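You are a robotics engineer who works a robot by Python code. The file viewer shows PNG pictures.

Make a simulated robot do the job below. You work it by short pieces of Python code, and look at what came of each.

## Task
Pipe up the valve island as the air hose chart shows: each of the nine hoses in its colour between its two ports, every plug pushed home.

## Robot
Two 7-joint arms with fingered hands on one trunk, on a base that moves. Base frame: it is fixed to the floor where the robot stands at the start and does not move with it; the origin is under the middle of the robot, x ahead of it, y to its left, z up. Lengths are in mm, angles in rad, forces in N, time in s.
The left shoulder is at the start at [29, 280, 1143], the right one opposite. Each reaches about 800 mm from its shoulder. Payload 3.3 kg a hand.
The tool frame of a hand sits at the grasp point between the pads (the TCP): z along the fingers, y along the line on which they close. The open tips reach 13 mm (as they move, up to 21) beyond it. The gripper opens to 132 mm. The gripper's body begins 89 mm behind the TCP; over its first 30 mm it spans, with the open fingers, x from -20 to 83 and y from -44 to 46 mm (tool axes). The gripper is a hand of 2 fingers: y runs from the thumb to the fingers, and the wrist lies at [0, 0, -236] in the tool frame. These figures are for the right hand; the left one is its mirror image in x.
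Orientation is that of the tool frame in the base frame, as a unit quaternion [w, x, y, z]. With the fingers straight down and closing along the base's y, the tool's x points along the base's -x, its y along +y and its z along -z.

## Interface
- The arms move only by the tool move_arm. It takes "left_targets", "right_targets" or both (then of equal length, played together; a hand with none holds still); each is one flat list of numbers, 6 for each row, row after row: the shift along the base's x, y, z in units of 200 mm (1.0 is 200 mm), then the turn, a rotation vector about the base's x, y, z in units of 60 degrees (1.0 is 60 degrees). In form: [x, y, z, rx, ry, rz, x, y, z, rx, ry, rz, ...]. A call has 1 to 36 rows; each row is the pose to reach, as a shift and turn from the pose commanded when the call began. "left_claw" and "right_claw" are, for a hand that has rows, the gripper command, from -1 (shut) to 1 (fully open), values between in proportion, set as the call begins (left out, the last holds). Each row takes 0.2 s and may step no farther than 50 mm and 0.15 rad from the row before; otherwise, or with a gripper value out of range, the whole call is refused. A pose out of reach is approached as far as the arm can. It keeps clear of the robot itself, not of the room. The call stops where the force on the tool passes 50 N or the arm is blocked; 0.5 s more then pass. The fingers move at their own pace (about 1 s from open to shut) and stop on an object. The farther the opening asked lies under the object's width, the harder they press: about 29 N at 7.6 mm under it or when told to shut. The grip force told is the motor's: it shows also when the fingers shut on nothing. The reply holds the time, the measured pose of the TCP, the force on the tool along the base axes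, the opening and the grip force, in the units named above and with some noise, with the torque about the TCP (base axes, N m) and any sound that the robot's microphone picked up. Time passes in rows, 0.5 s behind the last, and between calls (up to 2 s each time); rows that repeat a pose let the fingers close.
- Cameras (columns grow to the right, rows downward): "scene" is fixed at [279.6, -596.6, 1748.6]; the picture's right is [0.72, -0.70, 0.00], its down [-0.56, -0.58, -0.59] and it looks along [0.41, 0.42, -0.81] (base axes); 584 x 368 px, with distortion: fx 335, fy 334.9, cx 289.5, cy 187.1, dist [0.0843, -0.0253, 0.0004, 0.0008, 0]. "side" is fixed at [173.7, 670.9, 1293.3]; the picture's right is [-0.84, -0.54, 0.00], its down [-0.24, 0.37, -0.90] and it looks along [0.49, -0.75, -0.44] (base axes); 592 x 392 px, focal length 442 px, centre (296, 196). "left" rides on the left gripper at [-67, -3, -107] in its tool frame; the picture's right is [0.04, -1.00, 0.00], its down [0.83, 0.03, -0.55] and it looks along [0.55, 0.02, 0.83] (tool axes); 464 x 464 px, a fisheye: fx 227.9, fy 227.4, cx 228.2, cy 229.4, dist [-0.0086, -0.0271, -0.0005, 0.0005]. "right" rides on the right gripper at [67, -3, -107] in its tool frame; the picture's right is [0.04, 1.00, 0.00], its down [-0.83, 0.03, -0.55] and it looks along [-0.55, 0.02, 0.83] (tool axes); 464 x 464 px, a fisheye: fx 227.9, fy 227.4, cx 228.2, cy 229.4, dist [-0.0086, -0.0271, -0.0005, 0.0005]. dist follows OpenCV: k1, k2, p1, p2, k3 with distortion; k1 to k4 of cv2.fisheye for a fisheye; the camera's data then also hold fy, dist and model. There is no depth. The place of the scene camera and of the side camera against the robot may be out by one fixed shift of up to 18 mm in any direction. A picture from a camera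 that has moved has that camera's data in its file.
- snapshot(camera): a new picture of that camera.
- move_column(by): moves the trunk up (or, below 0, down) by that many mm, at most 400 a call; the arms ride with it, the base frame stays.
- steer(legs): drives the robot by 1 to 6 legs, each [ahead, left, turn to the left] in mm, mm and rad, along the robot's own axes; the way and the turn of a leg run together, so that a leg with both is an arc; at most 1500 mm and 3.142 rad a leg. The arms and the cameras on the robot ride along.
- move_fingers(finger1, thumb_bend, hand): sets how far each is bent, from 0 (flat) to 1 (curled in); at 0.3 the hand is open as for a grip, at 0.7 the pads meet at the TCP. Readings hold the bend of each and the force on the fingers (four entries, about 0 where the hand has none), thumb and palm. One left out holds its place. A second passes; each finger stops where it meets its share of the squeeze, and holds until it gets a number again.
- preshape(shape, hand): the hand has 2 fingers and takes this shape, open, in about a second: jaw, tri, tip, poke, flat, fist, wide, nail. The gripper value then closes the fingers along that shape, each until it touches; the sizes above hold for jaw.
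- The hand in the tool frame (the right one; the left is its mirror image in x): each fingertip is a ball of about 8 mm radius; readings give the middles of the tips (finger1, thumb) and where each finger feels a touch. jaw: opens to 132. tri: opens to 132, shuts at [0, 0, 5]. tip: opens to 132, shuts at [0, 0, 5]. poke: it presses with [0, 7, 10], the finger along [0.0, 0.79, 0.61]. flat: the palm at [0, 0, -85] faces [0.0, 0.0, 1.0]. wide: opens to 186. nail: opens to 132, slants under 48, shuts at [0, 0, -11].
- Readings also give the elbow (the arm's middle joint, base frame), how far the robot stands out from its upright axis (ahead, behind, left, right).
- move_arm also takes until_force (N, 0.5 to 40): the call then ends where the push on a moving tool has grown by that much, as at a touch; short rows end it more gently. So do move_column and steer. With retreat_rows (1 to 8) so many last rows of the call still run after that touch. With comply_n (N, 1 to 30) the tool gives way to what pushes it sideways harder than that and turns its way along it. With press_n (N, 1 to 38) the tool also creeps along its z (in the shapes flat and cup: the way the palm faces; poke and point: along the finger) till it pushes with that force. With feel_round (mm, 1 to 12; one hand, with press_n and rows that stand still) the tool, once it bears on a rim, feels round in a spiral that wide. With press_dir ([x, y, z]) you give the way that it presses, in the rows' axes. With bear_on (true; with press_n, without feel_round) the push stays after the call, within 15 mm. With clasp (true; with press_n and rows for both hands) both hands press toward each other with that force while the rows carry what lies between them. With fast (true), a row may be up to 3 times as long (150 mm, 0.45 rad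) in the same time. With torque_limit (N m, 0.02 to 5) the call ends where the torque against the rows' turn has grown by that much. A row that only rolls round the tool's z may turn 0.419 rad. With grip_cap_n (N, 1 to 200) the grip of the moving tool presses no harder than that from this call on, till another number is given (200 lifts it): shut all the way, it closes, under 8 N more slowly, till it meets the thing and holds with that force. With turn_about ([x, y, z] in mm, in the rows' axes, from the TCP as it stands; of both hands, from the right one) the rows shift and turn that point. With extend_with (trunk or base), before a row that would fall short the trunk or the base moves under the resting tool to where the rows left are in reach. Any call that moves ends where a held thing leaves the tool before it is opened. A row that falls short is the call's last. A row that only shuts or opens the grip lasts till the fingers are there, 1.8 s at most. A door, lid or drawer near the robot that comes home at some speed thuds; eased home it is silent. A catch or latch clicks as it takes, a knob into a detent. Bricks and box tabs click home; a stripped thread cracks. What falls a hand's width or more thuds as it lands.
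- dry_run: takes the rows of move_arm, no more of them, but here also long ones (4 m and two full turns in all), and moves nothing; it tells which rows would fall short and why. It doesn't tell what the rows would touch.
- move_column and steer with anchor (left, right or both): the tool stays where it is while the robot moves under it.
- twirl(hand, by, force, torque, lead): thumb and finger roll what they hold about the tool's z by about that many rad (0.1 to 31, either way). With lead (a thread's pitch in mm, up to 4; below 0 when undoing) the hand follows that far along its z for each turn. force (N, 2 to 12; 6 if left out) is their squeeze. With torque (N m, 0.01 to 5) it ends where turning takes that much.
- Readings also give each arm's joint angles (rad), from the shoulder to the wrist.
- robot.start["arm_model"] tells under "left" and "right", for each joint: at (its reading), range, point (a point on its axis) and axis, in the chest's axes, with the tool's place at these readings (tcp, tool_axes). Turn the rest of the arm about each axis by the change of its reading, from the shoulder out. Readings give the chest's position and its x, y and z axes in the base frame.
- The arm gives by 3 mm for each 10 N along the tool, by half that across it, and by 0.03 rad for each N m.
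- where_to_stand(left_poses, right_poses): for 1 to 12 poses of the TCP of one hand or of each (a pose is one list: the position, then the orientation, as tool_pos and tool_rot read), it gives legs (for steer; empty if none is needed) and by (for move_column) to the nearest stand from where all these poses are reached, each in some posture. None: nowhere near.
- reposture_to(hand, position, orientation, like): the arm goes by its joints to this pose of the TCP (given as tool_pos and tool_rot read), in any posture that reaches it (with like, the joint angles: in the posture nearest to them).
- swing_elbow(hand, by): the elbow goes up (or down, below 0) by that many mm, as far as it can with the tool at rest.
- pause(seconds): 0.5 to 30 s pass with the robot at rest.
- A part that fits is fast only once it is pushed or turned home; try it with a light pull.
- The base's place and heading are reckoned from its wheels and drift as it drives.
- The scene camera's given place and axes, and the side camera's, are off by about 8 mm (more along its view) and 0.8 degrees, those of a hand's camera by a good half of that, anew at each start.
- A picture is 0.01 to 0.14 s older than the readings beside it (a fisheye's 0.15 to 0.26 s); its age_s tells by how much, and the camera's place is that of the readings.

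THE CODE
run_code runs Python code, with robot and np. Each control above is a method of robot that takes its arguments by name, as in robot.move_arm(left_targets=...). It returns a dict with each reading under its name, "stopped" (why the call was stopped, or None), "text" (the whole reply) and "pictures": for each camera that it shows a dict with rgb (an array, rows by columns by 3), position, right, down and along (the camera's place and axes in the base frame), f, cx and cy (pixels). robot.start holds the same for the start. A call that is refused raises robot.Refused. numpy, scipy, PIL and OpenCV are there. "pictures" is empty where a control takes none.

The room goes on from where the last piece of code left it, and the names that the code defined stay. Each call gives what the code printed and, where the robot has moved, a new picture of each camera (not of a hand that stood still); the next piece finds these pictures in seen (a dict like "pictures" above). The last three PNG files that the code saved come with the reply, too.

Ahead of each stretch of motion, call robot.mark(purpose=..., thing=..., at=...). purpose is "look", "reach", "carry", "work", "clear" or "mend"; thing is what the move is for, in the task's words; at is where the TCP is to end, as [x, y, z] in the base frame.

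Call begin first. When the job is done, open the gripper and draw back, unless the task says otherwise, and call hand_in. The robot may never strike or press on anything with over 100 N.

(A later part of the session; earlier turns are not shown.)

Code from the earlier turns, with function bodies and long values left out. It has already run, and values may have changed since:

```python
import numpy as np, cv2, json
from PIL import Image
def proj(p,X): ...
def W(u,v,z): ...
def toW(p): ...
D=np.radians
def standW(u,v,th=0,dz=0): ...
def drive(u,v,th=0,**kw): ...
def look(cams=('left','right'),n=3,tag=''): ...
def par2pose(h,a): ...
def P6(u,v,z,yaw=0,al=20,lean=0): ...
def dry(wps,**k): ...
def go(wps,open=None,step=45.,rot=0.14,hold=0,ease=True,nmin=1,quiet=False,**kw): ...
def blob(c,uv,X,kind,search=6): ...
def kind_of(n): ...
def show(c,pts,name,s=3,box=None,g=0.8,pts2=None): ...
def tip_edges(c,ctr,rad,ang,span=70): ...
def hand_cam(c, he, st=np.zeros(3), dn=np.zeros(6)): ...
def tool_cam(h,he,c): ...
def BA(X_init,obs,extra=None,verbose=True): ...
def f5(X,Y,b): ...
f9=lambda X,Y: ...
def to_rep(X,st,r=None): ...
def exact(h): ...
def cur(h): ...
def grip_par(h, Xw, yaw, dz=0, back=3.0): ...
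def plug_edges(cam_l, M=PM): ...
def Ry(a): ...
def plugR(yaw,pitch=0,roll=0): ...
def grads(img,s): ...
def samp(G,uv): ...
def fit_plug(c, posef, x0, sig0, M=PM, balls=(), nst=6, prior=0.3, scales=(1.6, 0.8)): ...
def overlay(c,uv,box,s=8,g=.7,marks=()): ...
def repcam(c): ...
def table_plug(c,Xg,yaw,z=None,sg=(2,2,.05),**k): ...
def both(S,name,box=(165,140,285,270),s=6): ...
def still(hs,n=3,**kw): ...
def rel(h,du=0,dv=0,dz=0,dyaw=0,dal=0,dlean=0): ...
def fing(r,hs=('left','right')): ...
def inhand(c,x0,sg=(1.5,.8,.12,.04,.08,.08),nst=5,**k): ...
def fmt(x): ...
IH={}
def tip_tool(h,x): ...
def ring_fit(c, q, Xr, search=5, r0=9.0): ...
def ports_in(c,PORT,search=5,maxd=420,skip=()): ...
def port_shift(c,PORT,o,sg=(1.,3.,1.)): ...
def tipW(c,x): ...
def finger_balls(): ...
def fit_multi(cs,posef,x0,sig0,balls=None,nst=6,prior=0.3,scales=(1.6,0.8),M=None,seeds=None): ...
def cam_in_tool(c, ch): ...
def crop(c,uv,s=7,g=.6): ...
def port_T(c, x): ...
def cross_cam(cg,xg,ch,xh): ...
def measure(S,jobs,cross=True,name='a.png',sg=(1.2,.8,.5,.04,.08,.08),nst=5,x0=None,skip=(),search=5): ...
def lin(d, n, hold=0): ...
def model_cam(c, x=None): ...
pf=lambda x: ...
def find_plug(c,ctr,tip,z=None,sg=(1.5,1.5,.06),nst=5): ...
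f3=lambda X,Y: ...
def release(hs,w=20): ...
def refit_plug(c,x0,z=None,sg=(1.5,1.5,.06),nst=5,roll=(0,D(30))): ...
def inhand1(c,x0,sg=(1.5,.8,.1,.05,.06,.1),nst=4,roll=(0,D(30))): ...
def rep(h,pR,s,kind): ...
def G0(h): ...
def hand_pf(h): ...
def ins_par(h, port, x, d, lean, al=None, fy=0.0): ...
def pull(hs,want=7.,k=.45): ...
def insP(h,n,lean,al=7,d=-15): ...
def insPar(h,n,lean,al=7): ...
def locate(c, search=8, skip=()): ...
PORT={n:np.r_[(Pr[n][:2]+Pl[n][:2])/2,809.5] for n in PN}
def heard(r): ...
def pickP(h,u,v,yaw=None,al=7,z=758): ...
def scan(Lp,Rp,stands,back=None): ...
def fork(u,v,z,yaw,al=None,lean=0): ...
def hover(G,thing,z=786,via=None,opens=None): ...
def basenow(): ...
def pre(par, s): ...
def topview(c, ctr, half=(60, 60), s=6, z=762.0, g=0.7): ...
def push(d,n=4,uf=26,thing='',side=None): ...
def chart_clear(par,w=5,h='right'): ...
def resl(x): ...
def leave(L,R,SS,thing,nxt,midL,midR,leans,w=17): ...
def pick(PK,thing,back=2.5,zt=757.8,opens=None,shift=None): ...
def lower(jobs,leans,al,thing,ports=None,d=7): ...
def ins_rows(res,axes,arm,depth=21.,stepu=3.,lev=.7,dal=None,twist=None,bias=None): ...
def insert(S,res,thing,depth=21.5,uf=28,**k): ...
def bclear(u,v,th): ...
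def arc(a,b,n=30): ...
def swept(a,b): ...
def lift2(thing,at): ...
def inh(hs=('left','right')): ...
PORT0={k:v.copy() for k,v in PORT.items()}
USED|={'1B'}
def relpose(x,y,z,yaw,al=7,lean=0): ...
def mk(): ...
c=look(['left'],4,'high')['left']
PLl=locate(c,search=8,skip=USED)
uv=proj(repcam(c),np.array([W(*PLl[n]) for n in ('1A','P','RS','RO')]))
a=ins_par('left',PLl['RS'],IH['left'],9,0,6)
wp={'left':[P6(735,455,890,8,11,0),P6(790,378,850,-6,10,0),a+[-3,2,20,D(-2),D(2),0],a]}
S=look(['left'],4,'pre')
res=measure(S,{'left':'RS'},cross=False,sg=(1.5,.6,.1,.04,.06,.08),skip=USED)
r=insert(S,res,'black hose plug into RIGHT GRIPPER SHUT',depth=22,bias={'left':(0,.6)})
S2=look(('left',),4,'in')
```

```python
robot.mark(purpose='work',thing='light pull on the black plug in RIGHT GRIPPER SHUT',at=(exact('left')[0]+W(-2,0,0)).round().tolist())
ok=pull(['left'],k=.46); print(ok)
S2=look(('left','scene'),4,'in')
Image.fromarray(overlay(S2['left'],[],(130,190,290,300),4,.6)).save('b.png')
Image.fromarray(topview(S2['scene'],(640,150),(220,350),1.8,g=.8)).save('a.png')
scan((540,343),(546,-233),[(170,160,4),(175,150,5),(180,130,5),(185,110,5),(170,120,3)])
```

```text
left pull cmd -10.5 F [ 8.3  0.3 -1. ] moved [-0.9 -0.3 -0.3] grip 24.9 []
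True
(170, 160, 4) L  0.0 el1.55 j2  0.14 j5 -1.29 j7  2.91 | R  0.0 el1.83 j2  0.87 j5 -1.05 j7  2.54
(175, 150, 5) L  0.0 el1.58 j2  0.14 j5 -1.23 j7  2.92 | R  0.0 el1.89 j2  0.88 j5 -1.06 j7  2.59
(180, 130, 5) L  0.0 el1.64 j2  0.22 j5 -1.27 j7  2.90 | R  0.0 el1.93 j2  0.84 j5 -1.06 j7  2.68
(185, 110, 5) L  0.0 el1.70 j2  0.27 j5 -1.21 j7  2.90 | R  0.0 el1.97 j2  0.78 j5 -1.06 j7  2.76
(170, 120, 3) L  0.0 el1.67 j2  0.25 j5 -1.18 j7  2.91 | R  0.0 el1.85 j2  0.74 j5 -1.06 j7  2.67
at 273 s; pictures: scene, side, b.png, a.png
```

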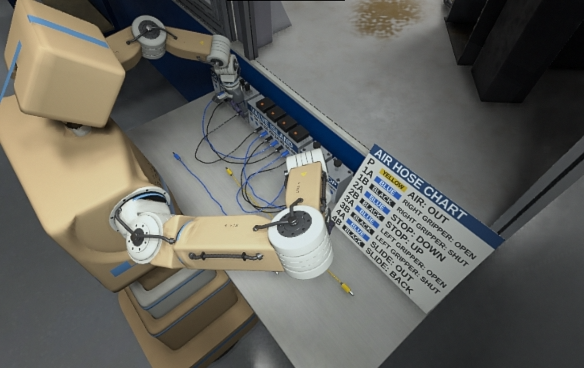

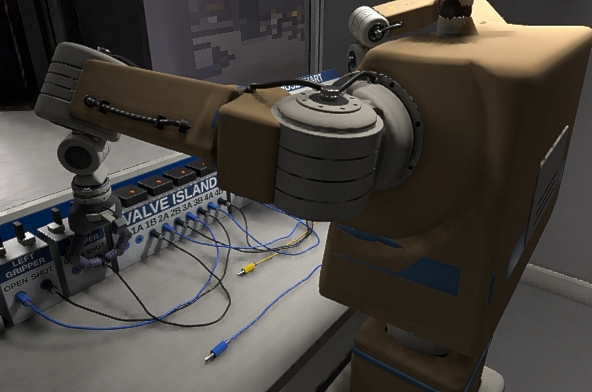

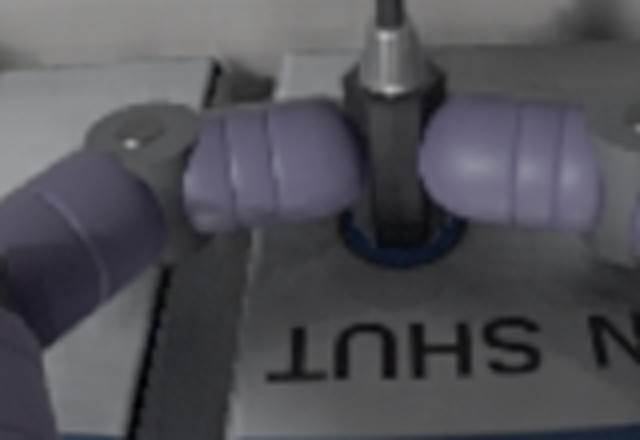

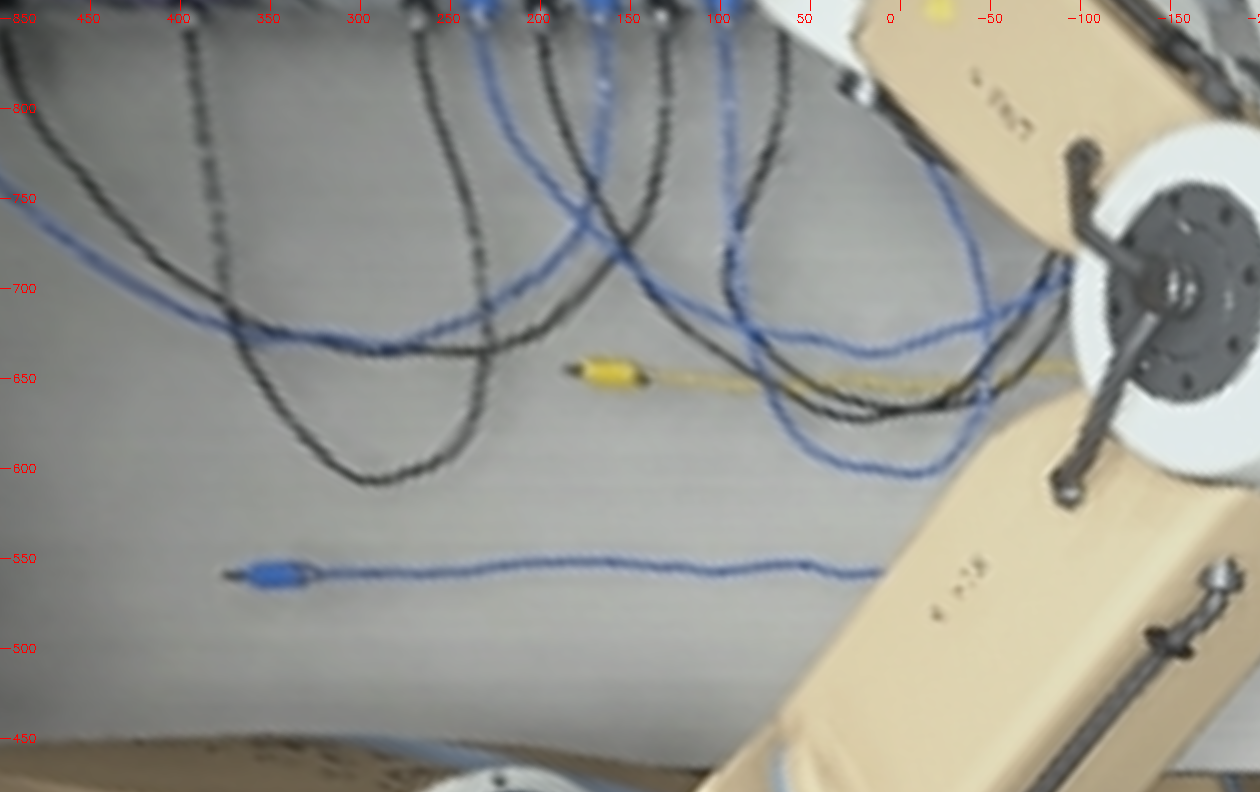

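```python
USED|={'RS'}
def leaveL(L,R,SS,thing,nxt,midL):
    Lp=pre(L,SS); Rp=pre(R,SS); print(fmt(Lp),fmt(Rp))
    def mk():
        c=cur('left'); s=np.sin(c[5]); q=cur('right')
        return {'left':[c+[-8,22*s,22,0,0,0],c+[-35,50*s,60,D(5),D(2),0],midL,Lp],'right':[q+(Rp-q)*k for k in (.1,.3,.6,1)]}
    r=dry(mk())
    if 'short' in r['text']: return
    robot.mark(purpose='clear',thing=thing,at=W(*Lp[:3]).round().tolist())
    r=release(['left'],17); print(r['stopped'],r['left_grip_width'],toW(r['left_contact_force']).round(1),r.get('left_touch'))
    r=go(mk())
    if r['stopped'] is None:
        robot.mark(purpose='reach',thing=nxt,at=W(*L[:3]).round().tolist())
        r=drive(SS[0],SS[1],D(SS[2]))
    print(basenow(),fmt(cur('left')),fmt(cur('right')))
leaveL(fork(541,341,845,88),fork(546,-230,845,-88),(172,145,4),'black hose plug in RIGHT GRIPPER SHUT','blue hose for 1A to RIGHT GRIPPER OPEN',P6(745,320,870,45,7,0))
```

```text
[680.5 274.8 845.   83.9   7.    0. ] [ 644.9 -297.8  845.   -92.1    7.     0. ]
13 rows: every row is in reach
left fingertips at the last pose, as now bent (base frame): [[707.0, 217.0, 856.0], [684.0, 221.0, 857.0]]
right fingertips at the last pose, as now bent (base frame): [[634.0, -348.0, 857.0], [601.0, -345.0, 857.0]]
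None 16.8 [ 0.6 -0.4 -1.1] None
t 278.4 stopped: None base [305.6, 80.0, -0.08] chest z 1145.9
  left W [676.5 275.6 844.9] F [-0.5  0.9 -0.1] T [0.02, 0.02, 0.0] open 17.2 gf 0.0 q [ 1.94  0.2  -2.02  1.78 -1.25  0.22  3.  ]
  right W [ 644.6 -298.   846. ] F [ 0.1 -0.8 -0.6] T [-0.01, 0.01, 0.02] open 17.0 gf 0.1 q [ 2.11  0.91 -2.27  2.02 -1.29  0.09  2.62]
  >> ["left joints allow a turn about the tool's z of: [6.109, 0.0]", "right joints allow a turn about the tool's z of: [0.349, -5.585]"]
t 280.0 stopped: None base [183.1, 133.0, -0.017] chest z 1145.7
  left W [539.6 341.2 845.3] F [ 0.7 -0.2 -1.2] T [0.0, 0.02, -0.05] open 17.2 gf 0.0 q [ 1.94  0.2  -2.02  1.78 -1.25  0.22  3.  ]
  right W [ 545.  -232.5  845.4] F [ 0.3  0.7 -0.9] T [-0.02, 0.0, 0.0] open 17.0 gf 0.1 q [ 2.11  0.91 -2.27  2.02 -1.29  0.08  2.62]
[171.89 147.21   0.06] [538.6 340.6 845.4  87.7   7.1  -0.2] [ 545.2 -233.8  846.5  -88.     6.9    0. ]
at 280 s; pictures: scene, right, left, side
```

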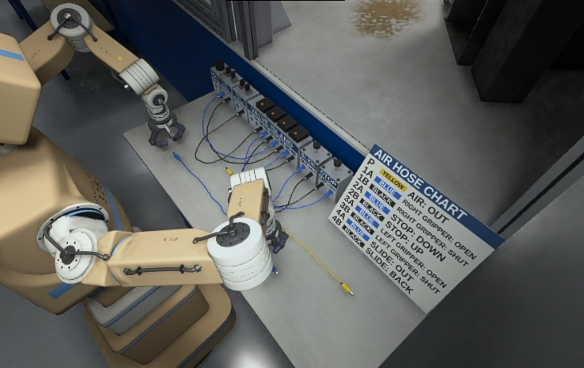

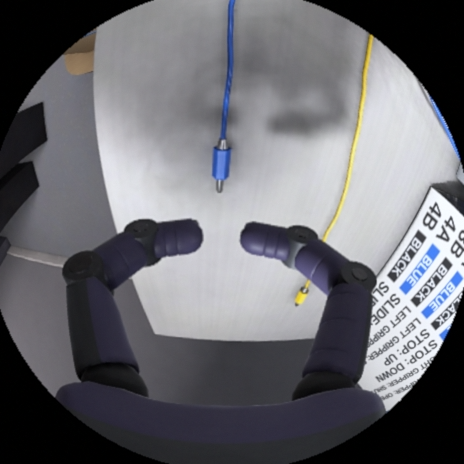

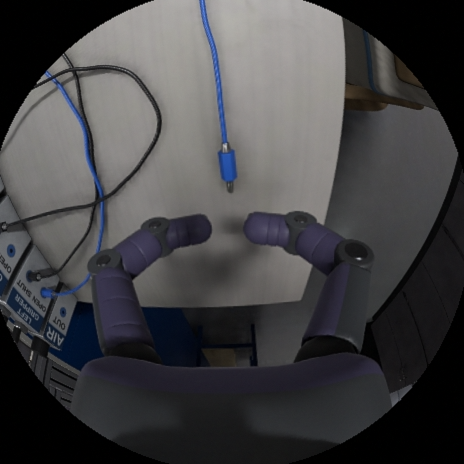

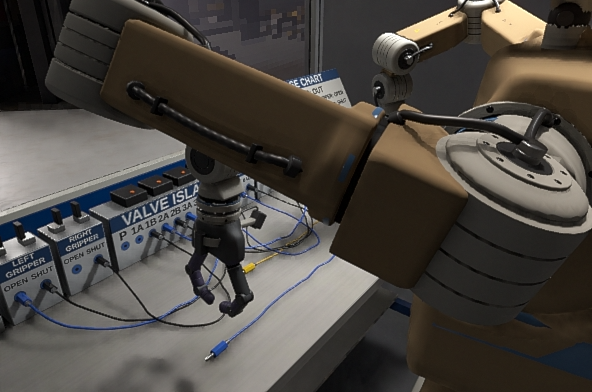

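```python
S=look(('left','right'),4,'hi'); PK={}
PK['left'],im=find_plug(S['left'],np.array([[227.5,165]]),np.array([[230.5,192]]))
PK['right'],im=find_plug(S['right'],np.array([[221.5,164]]),np.array([[220.,192]]))
G={'left':(PK['left'][0],PK['left'][1],min(88.5,np.degrees(PK['left'][2]))),'right':(PK['right'][0],PK['right'][1],np.degrees(PK['right'][2]))}; print(G)
S,PK=hover(G,'blue hose for 1A to RIGHT GRIPPER OPEN',opens={'left':21,'right':21})
```

```text
left plug [538.2 343.6] yaw,roll [90.6  0.9] -71 [-71, -69] from [538.1 344.6] 90.8
right plug [ 542.5 -233.1] yaw,roll [-90.   -0.1] -92 [-92, -89] from [ 543.1 -234.7] -89.0
{'left': (np.float64(538.2485658776241), np.float64(343.6016257824761), 88.5), 'right': (np.float64(542.4649616966371), np.float64(-233.069605325858), np.float64(-90.01232369032758))}
3 rows: every row is in reach
left fingertips at the last pose, as now bent (base frame): [[581.0, 296.0, 796.0], [548.0, 299.0, 797.0]]
right fingertips at the last pose, as now bent (base frame): [[539.0, -274.0, 796.0], [505.0, -271.0, 796.0]]
t 281.4 stopped: None base [183.6, 132.9, -0.018] chest z 1141.2
  left W [537.8 343.4 784.6] F [-0.9 -0.5 -0.1] T [0.0, -0.03, -0.01] open 19.8 gf 0.1 q [ 1.8   0.19 -2.08  1.74 -1.19  0.09  2.99]
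  right W [ 543.6 -231.4  784.2] F [ 0.6 -0.3  0.7] T [0.02, 0.0, 0.0] open 20.0 gf 0.1 q [ 1.92  0.9  -2.26  1.96 -1.2  -0.05  2.64]
  >> ["left joints allow a turn about the tool's z of: [6.109, 0.0]", "right joints allow a turn about the tool's z of: [0.349, -5.585]"]
left plug [540.2 344.2] yaw,roll [91.3  1.6] -57 [-57, -55] from [538.2 343.6] 88.5
right plug [ 545.3 -231. ] yaw,roll [-89.7   0.2] -83 [-83, -81] from [ 542.5 -233.1] -90.0
at 281 s; pictures: scene, right, left, side, a.png
```

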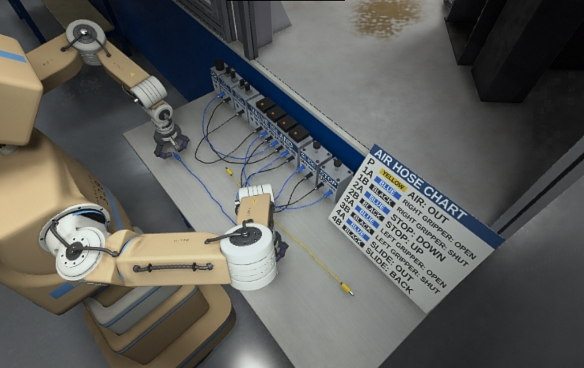

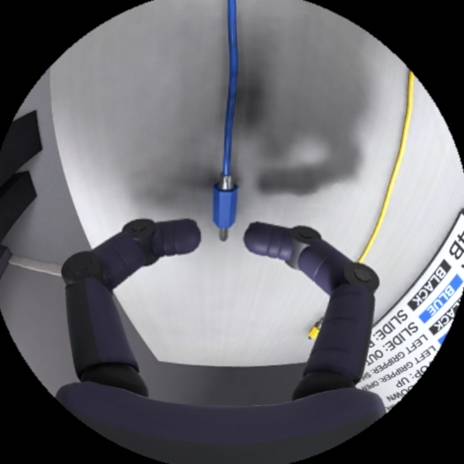

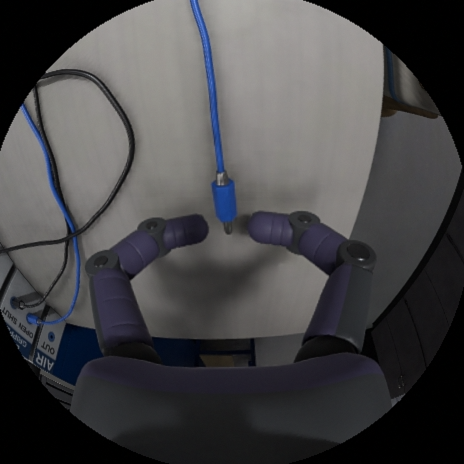

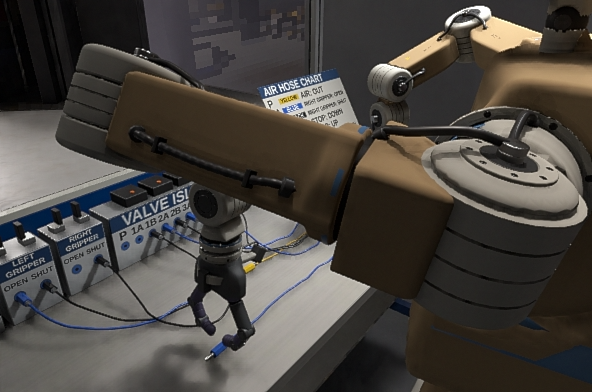

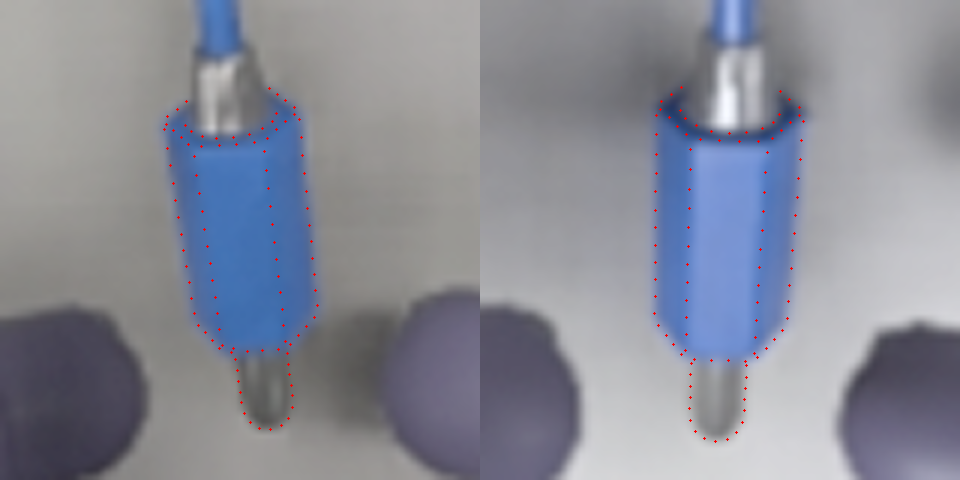

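```python
PK['left'][2]=D(89)
S=pick(PK,'blue hose for 1A to RIGHT GRIPPER OPEN',back=3.2)
b=basenow(); print(swept((b[0],b[1],np.degrees(b[2])),(268,240,31)),swept((268,240,31),(300,105,0)),swept((268,240,31),(300,90,0)))
print(rep('right',insP('right','1A',11,5,-21),standW(268,240,D(31)),'ins'),rep('left',insP('left','RO',5,6,-21),standW(300,100,0),'ins'))
```

```text
down None
  left [539.2 342.  758.4  89.2   7.   -0.2] [ 0.2 -0.5  0.6] None
  right [ 544.6 -228.8  758.2  -89.8    7.2    0. ] [0.2 0.  0.6] None
t 285.1 stopped: None base [183.6, 132.9, -0.018] chest z 1144.2
  left W [540.2 340.9 756.3] F [-1.   0.8  3.1] T [0.02, 0.01, -0.01] open 11.0 gf 5.1 q [ 1.72  0.16 -2.1   1.65 -1.17  0.04  2.96]
  right W [ 545.4 -229.4  756.5] F [-0.7 -0.4  2.9] T [-0.03, 0.0, -0.04] open 10.6 gf 4.6 q [ 1.77  0.89 -2.18  1.89 -1.18 -0.12  2.6 ]
  >> ["left joints allow a turn about the tool's z of: [6.109, -0.175]", "right joints allow a turn about the tool's z of: [0.349, -5.585]"]
  left ff [4.0, 0.1, 0.1, 0.0, 5.5, 0.0] tips [[0.0, 12.3, -12.8], [0.3, -13.5, -12.6]] touch [[-0.9, 6.5, -10.4], [0.2, -7.4, -10.5]] meanF [-0.8  0.1  2.7]
  right ff [4.3, 0.0, 0.0, 0.0, 5.0, 0.1] tips [[0.6, 11.9, -11.0], [0.5, -13.5, -11.8]] touch [[-0.2, 6.6, -8.4], [0.5, -8.3, -9.4]] meanF [-0.8 -0.7  3.1]
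left inhand [ 4.5  0.4  7.7  2.8 -6.   0.1] [-46, -35]
   tcp z 756.8
right inhand [ 4.4 -0.4  7.9  0.4 -6.  -3.5] [-47, -36]
   tcp z 757.7
[47. 24. 33.] [19. 21. 18.] [22. 20. 17.]
 0.0 el0.76 j2  0.04 j5 -1.25 j7  1.27  0.0 el0.88 j2  0.29 j5 -0.90 j7  0.77
at 285 s; pictures: scene, right, left, side, a.png
```

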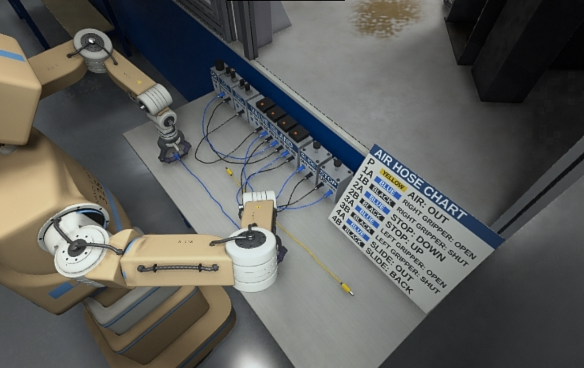

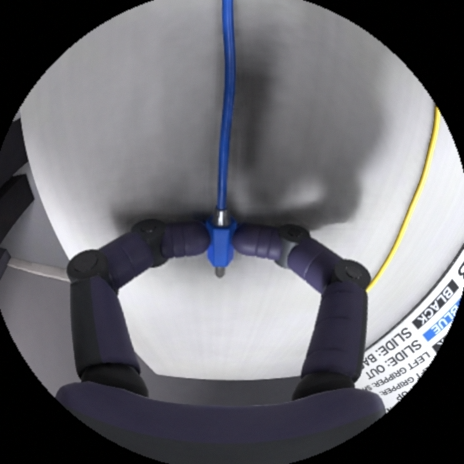

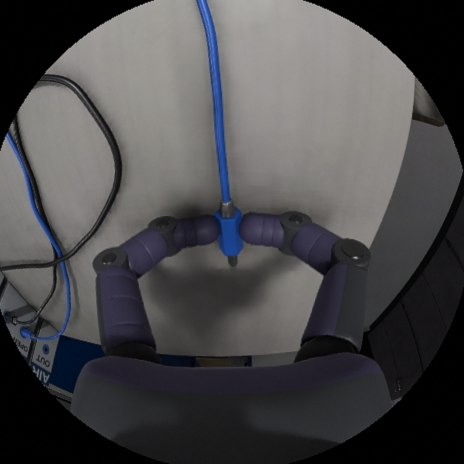

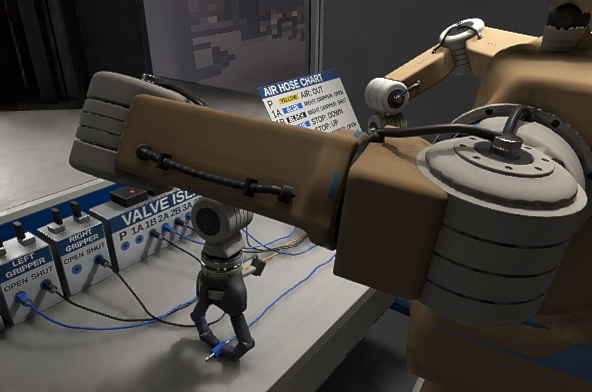

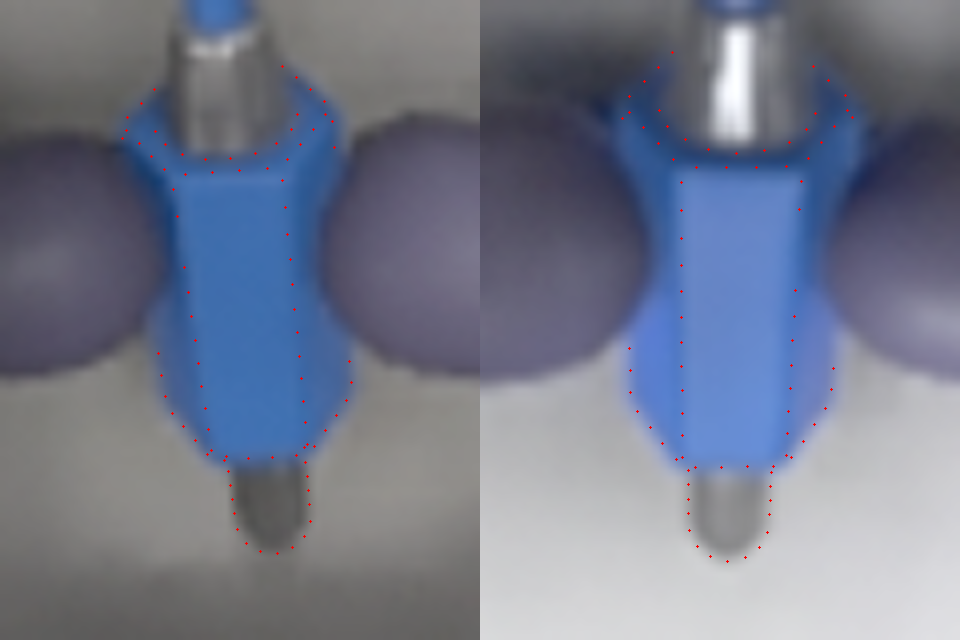

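```python
SS=(270,242,31)
L=pre(P6(628,558,935,45,10,0),SS); R=pre(P6(785,272,950,-8,14,4),SS); print(fmt(L),fmt(R))
wp={'left':[P6(548,332,850,72,7),P6(590,295,905,42,9),L],'right':[P6(548,-210,850,-80,7),P6(590,-135,915,-57,10),R]}
r=dry(wp)
if 'short' not in r['text']:
    r=lift2('blue hose for 1A to RIGHT GRIPPER OPEN',W(785,272,950).round().tolist())
    if r['stopped'] is None: r=go(wp)
    if r['stopped'] is None: r=drive(SS[0],SS[1],D(SS[2]))
    print(basenow(),fmt(cur('left')),fmt(cur('right')))
    S=inh()
    c=look(['right'],4,'high')['right']; PLr=locate(c,search=10,skip=USED); print(PLr['1A'].round(1),PORT['1A'].round(1))
    uv=proj(repcam(c),np.array([W(*PLr[n]) for n in ('2A','1B','1A','P','RS','RO')]))
    Image.fromarray(overlay(c,[],(160,150,360,230),5,.8,marks=uv)).save('b.png')
```

```text
[635.7 262.6 935.   17.6  10.    0. ] [643.2 -63.6 950.  -35.4  14.    4. ]
11 rows: every row is in reach
left fingertips at the last pose, as now bent (base frame): [[655.0, 199.0, 946.0], [649.0, 224.0, 946.0]]
right fingertips at the last pose, as now bent (base frame): [[642.0, -103.0, 958.0], [626.0, -123.0, 960.0]]
None [(5.2, 24.9), (5.3, 24.8)]
t 289.0 stopped: None base [183.6, 132.9, -0.018] chest z 1144.7
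  left W [635.3 260.7 934.3] F [-1.   0.6 -0.1] T [0.0, 0.0, 0.01] open 5.0 gf 25.7 q [ 2.15 -0.08 -2.11  1.37 -1.12  0.46  1.67]
  right W [644.4 -63.5 951. ] F [ 0.3 -0.5  0.2] T [0.03, -0.01, -0.01] open 5.0 gf 24.6 q [ 2.25  0.23 -2.2   1.65 -1.26  0.39  1.96]
  >> ["left joints allow a turn about the tool's z of: [4.887, -1.396]", "right joints allow a turn about the tool's z of: [1.047, -5.061]"]
t 291.1 stopped: None base [287.3, 215.1, 0.476] chest z 1144.7
  left W [622.7 557.7 933.7] F [ 0.2 -0.4 -0.1] T [0.04, 0.02, -0.01] open 5.0 gf 24.8 q [ 2.15 -0.07 -2.11  1.37 -1.12  0.46  1.67]
  right W [782.1 275.2 951.1] F [ 0.5 -1.9  0.3] T [0.0, -0.02, 0.0] open 5.0 gf 25.0 q [ 2.25  0.23 -2.2   1.64 -1.26  0.39  1.95]
[269.19 237.37   0.56] [622.4 557.9 934.4  45.3  10.2   0. ] [782.  275.1 950.3  -7.3  14.    4.1]
left inhand [3.8 0.4 6.  0.3 0.2 1.8] [-59]
right inhand [ 3.8 -0.2  5.5 -0.3  2.1  1. ] [-51]
right shift [ 1.  -3.2  0.3  0.  -0.  -0.2] ['RO', 'P'] maxres 0.1
[852.4 258.1 809.8] [851.5 261.5 809.5]
at 291 s; pictures: scene, right, left, side, a.png, b.png
```

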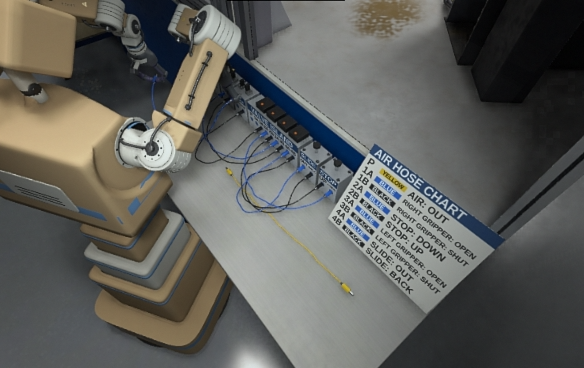

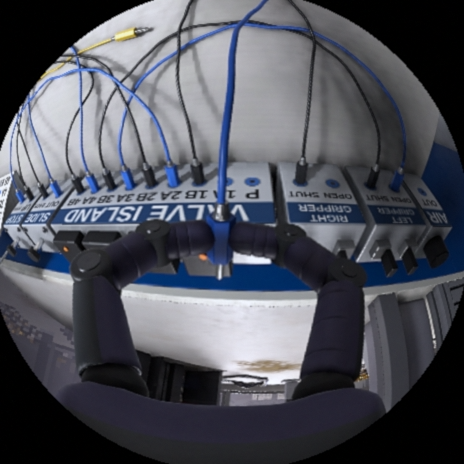

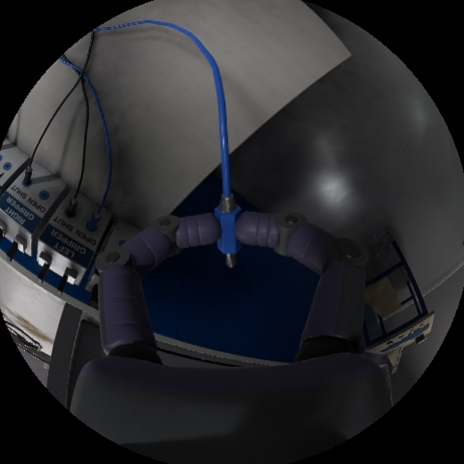

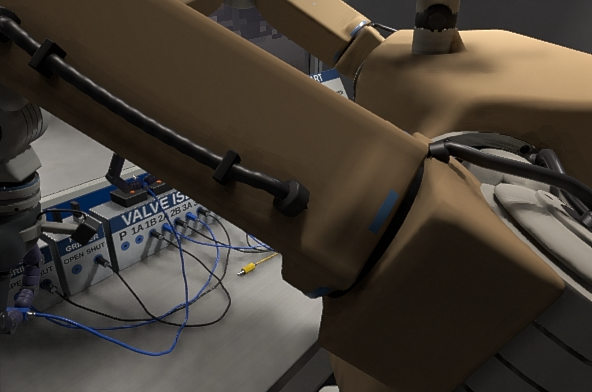

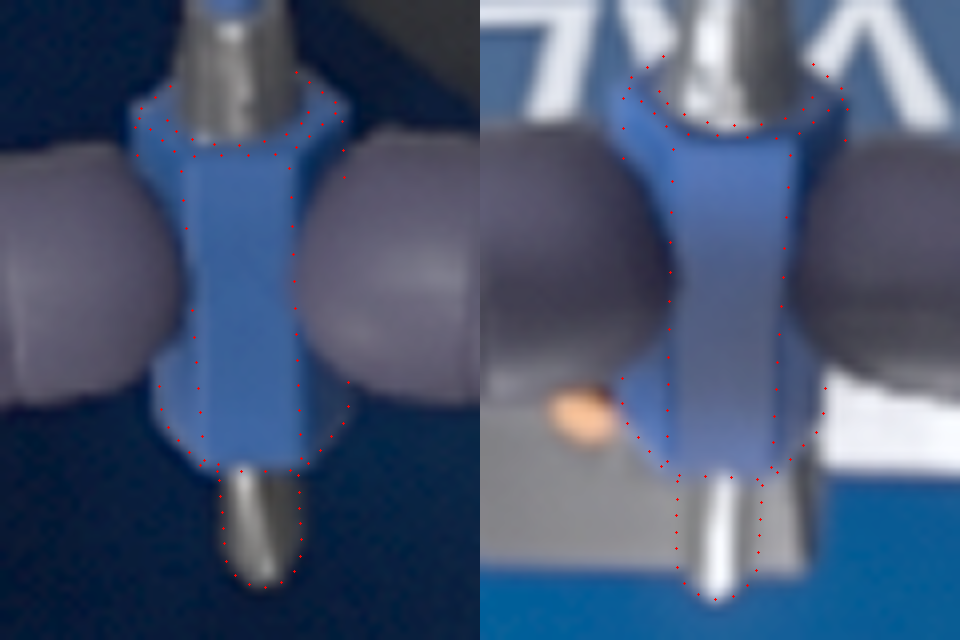

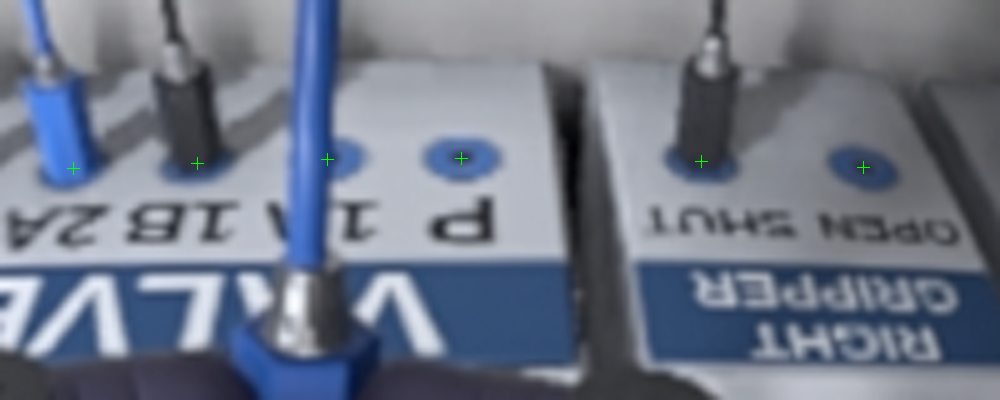

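```python
PORT.update({k:v.copy() for k,v in PLr.items()})
S,res=lower({'right':'1A'},{'right':11},{'right':4.5},'blue hose for 1A to RIGHT GRIPPER OPEN',ports={'right':PORT['1A']})
```

```text
right 1A [852.4 258.1 809.8] [813.2 256.6 800.7   0.3   4.4  11. ]
6 rows: every row is in reach
right fingertips at the last pose, as now bent (base frame): [[831.0, 202.0, 810.0], [829.0, 181.0, 815.0]]
t 293.1 stopped: None base [287.1, 214.9, 0.476] chest z 1143.4
  left W [623.3 557.6 933.7] F [0.3 0.4 0. ] T [0.02, -0.02, 0.01] open 5.0 gf 25.2 q [ 2.15 -0.07 -2.11  1.37 -1.12  0.46  1.67]
  right W [813.3 257.4 801. ] F [-0.5 -0.3 -0.8] T [0.03, 0.01, 0.02] open 5.0 gf 24.9 q [ 1.84  0.16 -2.34  1.22 -1.15  0.38  1.57]
  >> ["right joints allow a turn about the tool's z of: [1.571, -4.712]"]
  right ff [23.1, 0.1, 0.0, 0.0, 22.8, 0.1] tips [[-0.1, 10.0, -11.2], [-0.1, -11.9, -12.3]] touch [[-0.1, 5.3, -6.1], [0.4, -5.9, -7.2]] meanF [ 0.2  0.  -0.7]
right shift [-0.7  1.3  0.8 -0.  -0.   0.1] ['RO', 'P', '1A'] maxres 0.1
right 1A inhand [ 3.7 -0.3  5.5 -0.1  0.1 -0.4] -54 [(-54, [5.5, -0.1, 0.1]), (-54, [5.5, -0.1, 0.1]), (-54, [5.5, -0.1, 0.2]), (-54, [5.5, -0.1, 0.1])]
   port-tip [7.5 0.4 1.2] axis [1.3 4.5]
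at 293 s; pictures: scene, right, side, a.png
```

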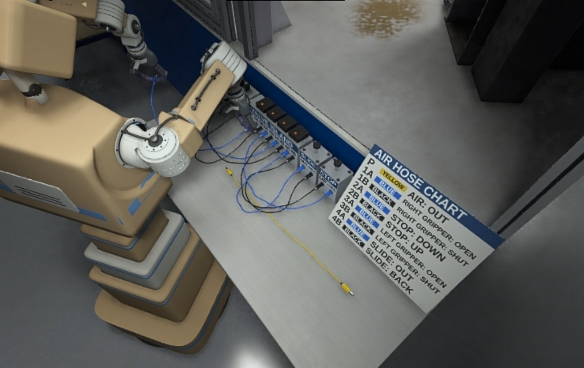

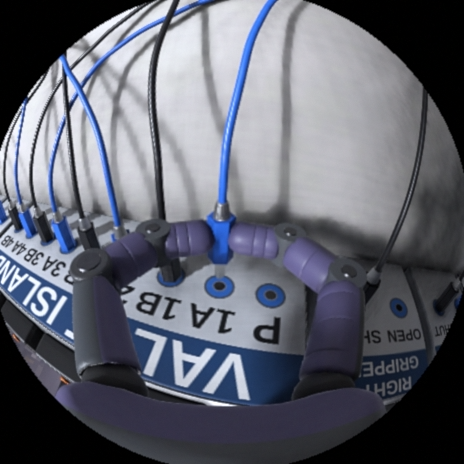

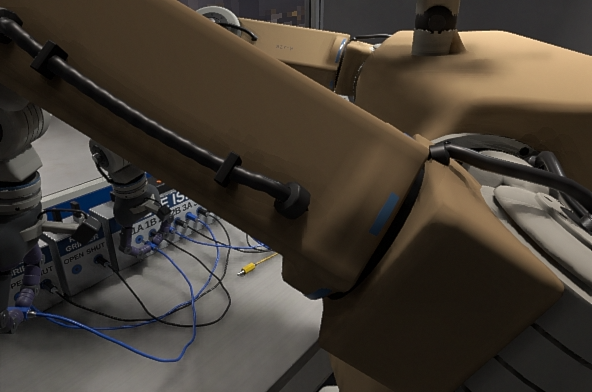

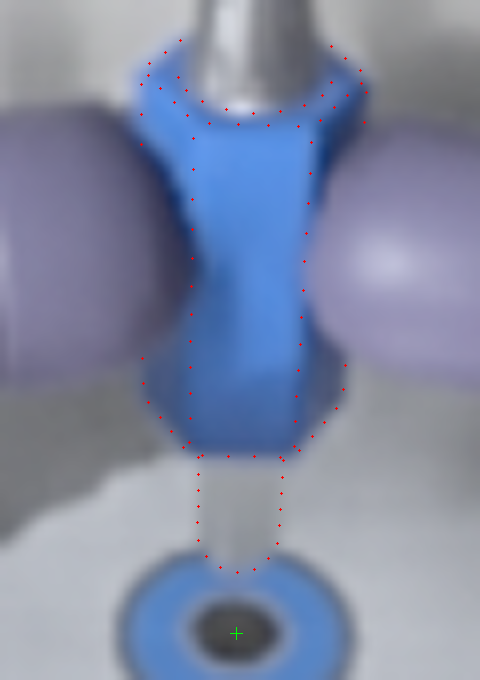

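```python
r=insert(S,res,'blue hose plug into 1A',depth=22,bias={'right':(-.3,.4)})
if 'snap' in r['text']:
    robot.mark(purpose='work',thing='light pull on the blue plug in 1A',at=(exact('right')[0]+W(-2,0,0)).round().tolist())
    ok=pull(['right'],k=.45); print(ok)
S2=look(('right',),4,'in')
Image.fromarray(overlay(S2['right'],[],(130,190,290,300),4,.6)).save('b.png')
```

```text
t 295.8 stopped: None base [287.1, 214.9, 0.476] chest z 1145.0
  left W [621.7 558.2 933.8] F [0.3 0.1 0.2] T [-0.03, -0.02, 0.01] open 4.8 gf 25.2 q [ 2.15 -0.07 -2.12  1.36 -1.12  0.46  1.67]
  right W [836.2 257.7 803.4] F [-14.    0.7  -1.8] T [0.04, 0.02, -0.01] open 4.2 gf 25.2 q [ 1.78  0.11 -2.35  0.98 -1.2   0.46  1.42]
  >> ["right joints allow a turn about the tool's z of: [1.745, -4.538]", 'heard: snap']
  right ff [23.3, 0.0, 0.0, 0.0, 22.5, 0.1] tips [[0.6, 11.0, -10.6], [-1.1, -12.2, -11.1]] touch [[-1.7, 5.0, -5.9], [-1.9, -5.6, -6.2]] meanF None
right pull cmd -9.4 F [ 6.4  0.8 -2.1] moved [-1.  -0.6  0.6] grip 24.8 []
True
at 297 s; pictures: scene, right, side, b.png
```

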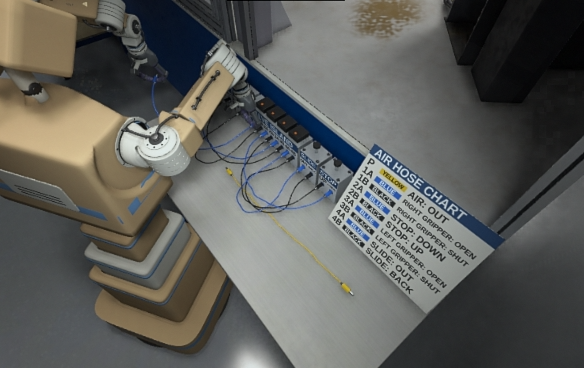

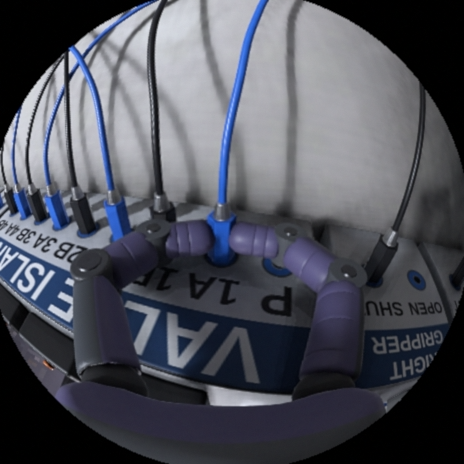

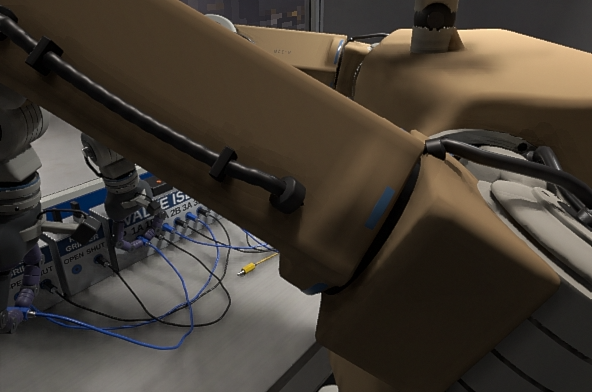

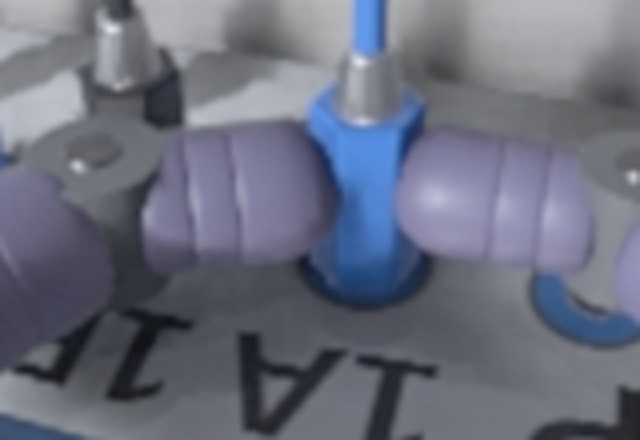

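```python
USED|={'1A'}
def turnback(thing,nxt,e,stand,Rrel=(350,-405,890,-88),mid=(785,195,885,-30,7,4)):
    def mk():
        c=cur('right'); l=cur('left'); s=np.sin(c[5]); Rp=relpose(*Rrel)
        return {'right':[c+[-8,22*s,22,0,0,0],c+[-35,50*s,60,D(-5),D(2),0],P6(*mid),Rp],'left':[l+(e-l)*k for k in (.1,.3,.6,1)]}
    b=basenow(); b=(b[0],b[1],np.degrees(b[2])); print('swept',swept(b,stand))
    for s in arc(b,stand,3): print('    ',rep('left',par2pose('left',e),standW(s[0],s[1],D(s[2])),'pick'))
    wp=mk(); print(fmt(wp['right'][-1])); r=dry(wp)
    if 'short' in r['text'] or swept(b,stand).min()<10: return
    robot.mark(purpose='clear',thing=thing,at=W(*wp['right'][-1][:3]).round().tolist())
    r=release(['right'],17); print(r['stopped'],r['right_grip_width'],toW(r['right_contact_force']).round(1),r.get('right_touch'))
    r=go(mk())
    if r['stopped'] is None:
        robot.mark(purpose='carry',thing=nxt,at=W(*e[:3]).round().tolist())
        r=drive(stand[0],stand[1],D(stand[2]),anchor='left')
    print(basenow(),fmt(cur('left')),fmt(cur('right')))
turnback('blue hose plug in 1A','blue hose for 1A to RIGHT GRIPPER OPEN',P6(638,550,930,36,10,0),(299,100,0))
PORT.update({k:v.copy() for k,v in PORT0.items()})
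c=look(['left'],4,'high')['left']; PLl=locate(c,search=8,skip=USED); print(PLl['RO'].round(1),PORT['RO'].round(1))
uv=proj(repcam(c),np.array([W(*PLl[n]) for n in ('P','RS','RO','LS','AIR')]))
Image.fromarray(overlay(c,[],(0,150,200,290),5,.6,marks=uv)).save('b.png')
```

```text
swept [22. 19. 17.]
      0.0 el1.19 j2 -0.10 j5 -1.26 j7  1.36
      0.0 el1.84 j2  0.48 j5 -1.11 j7  1.62
      0.0 el2.10 j2  1.11 j5 -1.39 j7  1.48
[780.3  77.9 890.  -56.1   7.    0. ]
10 rows: every row is in reach
left fingertips at the last pose, as now bent (base frame): [[684.0, 488.0, 941.0], [672.0, 507.0, 942.0]]
right fingertips at the last pose, as now bent (base frame): [[791.0, 22.0, 901.0], [771.0, 11.0, 901.0]]
None 16.1 [-0.4  0.2  1.7] [None, [0.1, -28.5, -6.2]]
t 302.5 stopped: None base [287.1, 214.8, 0.476] chest z 1145.4
  left W [640.1 548.9 928.6] F [-0.4  1.1 -0.5] T [0.0, 0.01, -0.01] open 4.8 gf 25.3 q [ 2.13 -0.12 -2.15  1.29 -1.06  0.49  1.51]
  right W [777.7  77.2 888.5] F [-0.1  0.5 -0.1] T [0.02, 0.01, 0.02] open 16.3 gf 0.1 q [ 2.22  0.94 -2.22  2.04 -1.39  0.17  2.54]
  >> ["left joints allow a turn about the tool's z of: [1.745, -1.745]", "right joints allow a turn about the tool's z of: [0.349, -5.585]"]
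t 307.6 stopped: None base [301.7, 81.9, -0.082] chest z 1146.4
  left W [636.9 552.2 928.4] F [ 0.4  0.2 -0.4] T [0.03, -0.03, -0.01] open 4.8 gf 25.0 q [ 2.59  1.1  -2.47  2.12 -1.37  0.16  1.49]
  right W [ 644.  -302.1  888.1] F [ 0.2 -0.2 -1.3] T [0.04, 0.02, -0.01] open 16.3 gf 0.2 q [ 2.22  0.94 -2.22  2.03 -1.39  0.17  2.53]
[294.19 105.75  -0.  ] [637.3 551.  928.1  35.8   9.9  -0.2] [ 643.  -302.5  890.5  -88.2    7.2   -0.3]
left shift [-1.2 -0.6 -0.7  0.1  0.1 -0.1] ['RO', 'P'] maxres 0.1
[849.7 392.5 808.3] [851.4 393.4 809.5]
at 308 s; pictures: scene, right, left, side, b.png
```

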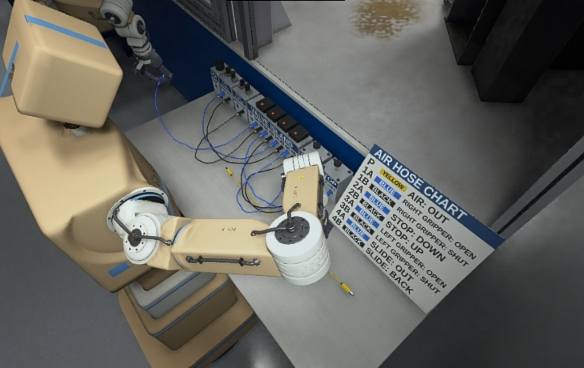

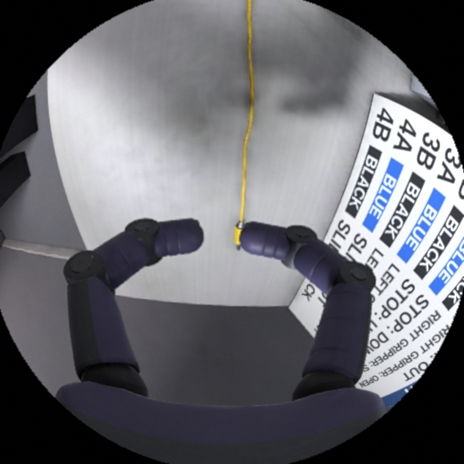

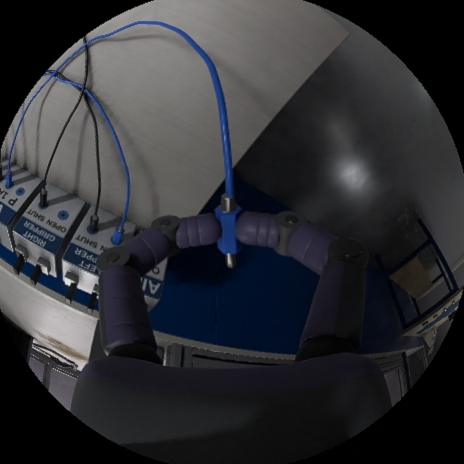

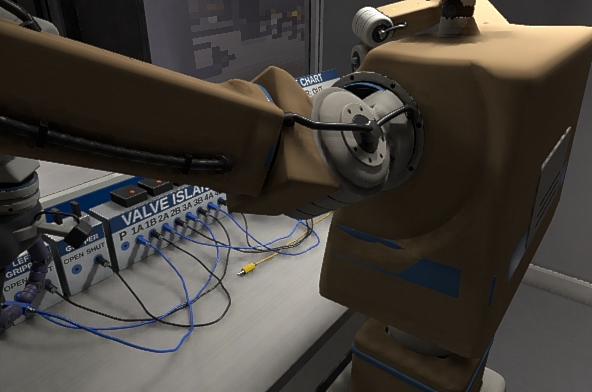

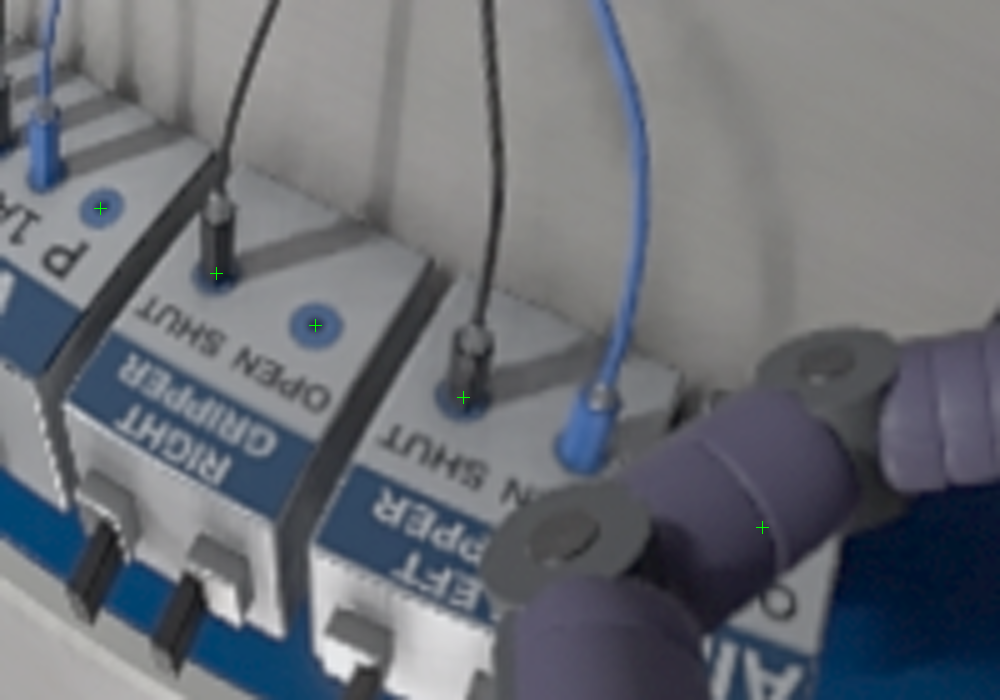

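```python
a=ins_par('left',(PLl['RO']+PORT['RO']+[0,-1,1])/2,IH['left'],8,6,5.5); print(fmt(a))
wp={'left':[P6(730,485,890,8,11,2),P6(790,418,850,-5,10,5),a+[-3,3,20,D(-2),D(2),0],a]}
r=dry(wp,step=40)
if 'short' not in r['text']:
    robot.mark(purpose='carry',thing='blue hose for 1A to RIGHT GRIPPER OPEN',at=W(*a[:3]).round().tolist())
    r=go(wp,step=40,hold=3); fing(r,['left'])
    S=look(['left'],4,'pre'); res=measure(S,{'left':'RO'},cross=False,sg=(1.5,.6,.1,.04,.06,.08),skip=USED)
```

```text
[810.5 391.1 800.2  -0.3   5.5   6. ]
9 rows: every row is in reach
left fingertips at the last pose, as now bent (base frame): [[838.0, 315.0, 812.0], [840.0, 338.0, 811.0]]
t 310.1 stopped: None base [301.7, 82.0, -0.082] chest z 1145.2
  left W [811.8 390.7 799.8] F [-0.6  0.4 -0.8] T [-0.02, -0.06, -0.02] open 4.9 gf 25.0 q [ 1.79  0.47 -2.18  1.22 -0.97  0.33  0.82]
  right W [ 644.  -303.1  889.3] F [-0.5  0.1  0.7] T [-0.02, 0.02, 0.0] open 16.3 gf 0.0 q [ 2.22  0.94 -2.22  2.04 -1.39  0.17  2.53]
  >> ["left joints allow a turn about the tool's z of: [4.014, -2.443]"]
  left ff [22.7, 0.0, 0.0, 0.0, 23.0, 0.0] tips [[-0.3, 9.8, -10.8], [0.3, -11.5, -12.0]] touch [[-0.5, 4.7, -6.6], [0.4, -6.9, -6.9]] meanF [ 0.4  0.3 -0.4]
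left shift [ 0.5 -0.9  1.   0.1 -0.  -0.4] ['AIR', 'RO'] maxres 0
left RO inhand [ 3.8  0.8  6.1 -0.  -0.8  2. ] -58 [(-58, [6.1, -0.2, -0.7]), (-58, [6.1, -0.2, -0.7]), (-57, [6.0, -0.0, -0.8]), (-57, [6.1, 0.0, -0.8])]
   port-tip [ 9.  -1.3  0.1] axis [0.2 4.8]
at 310 s; pictures: scene, left, side, a.png
```

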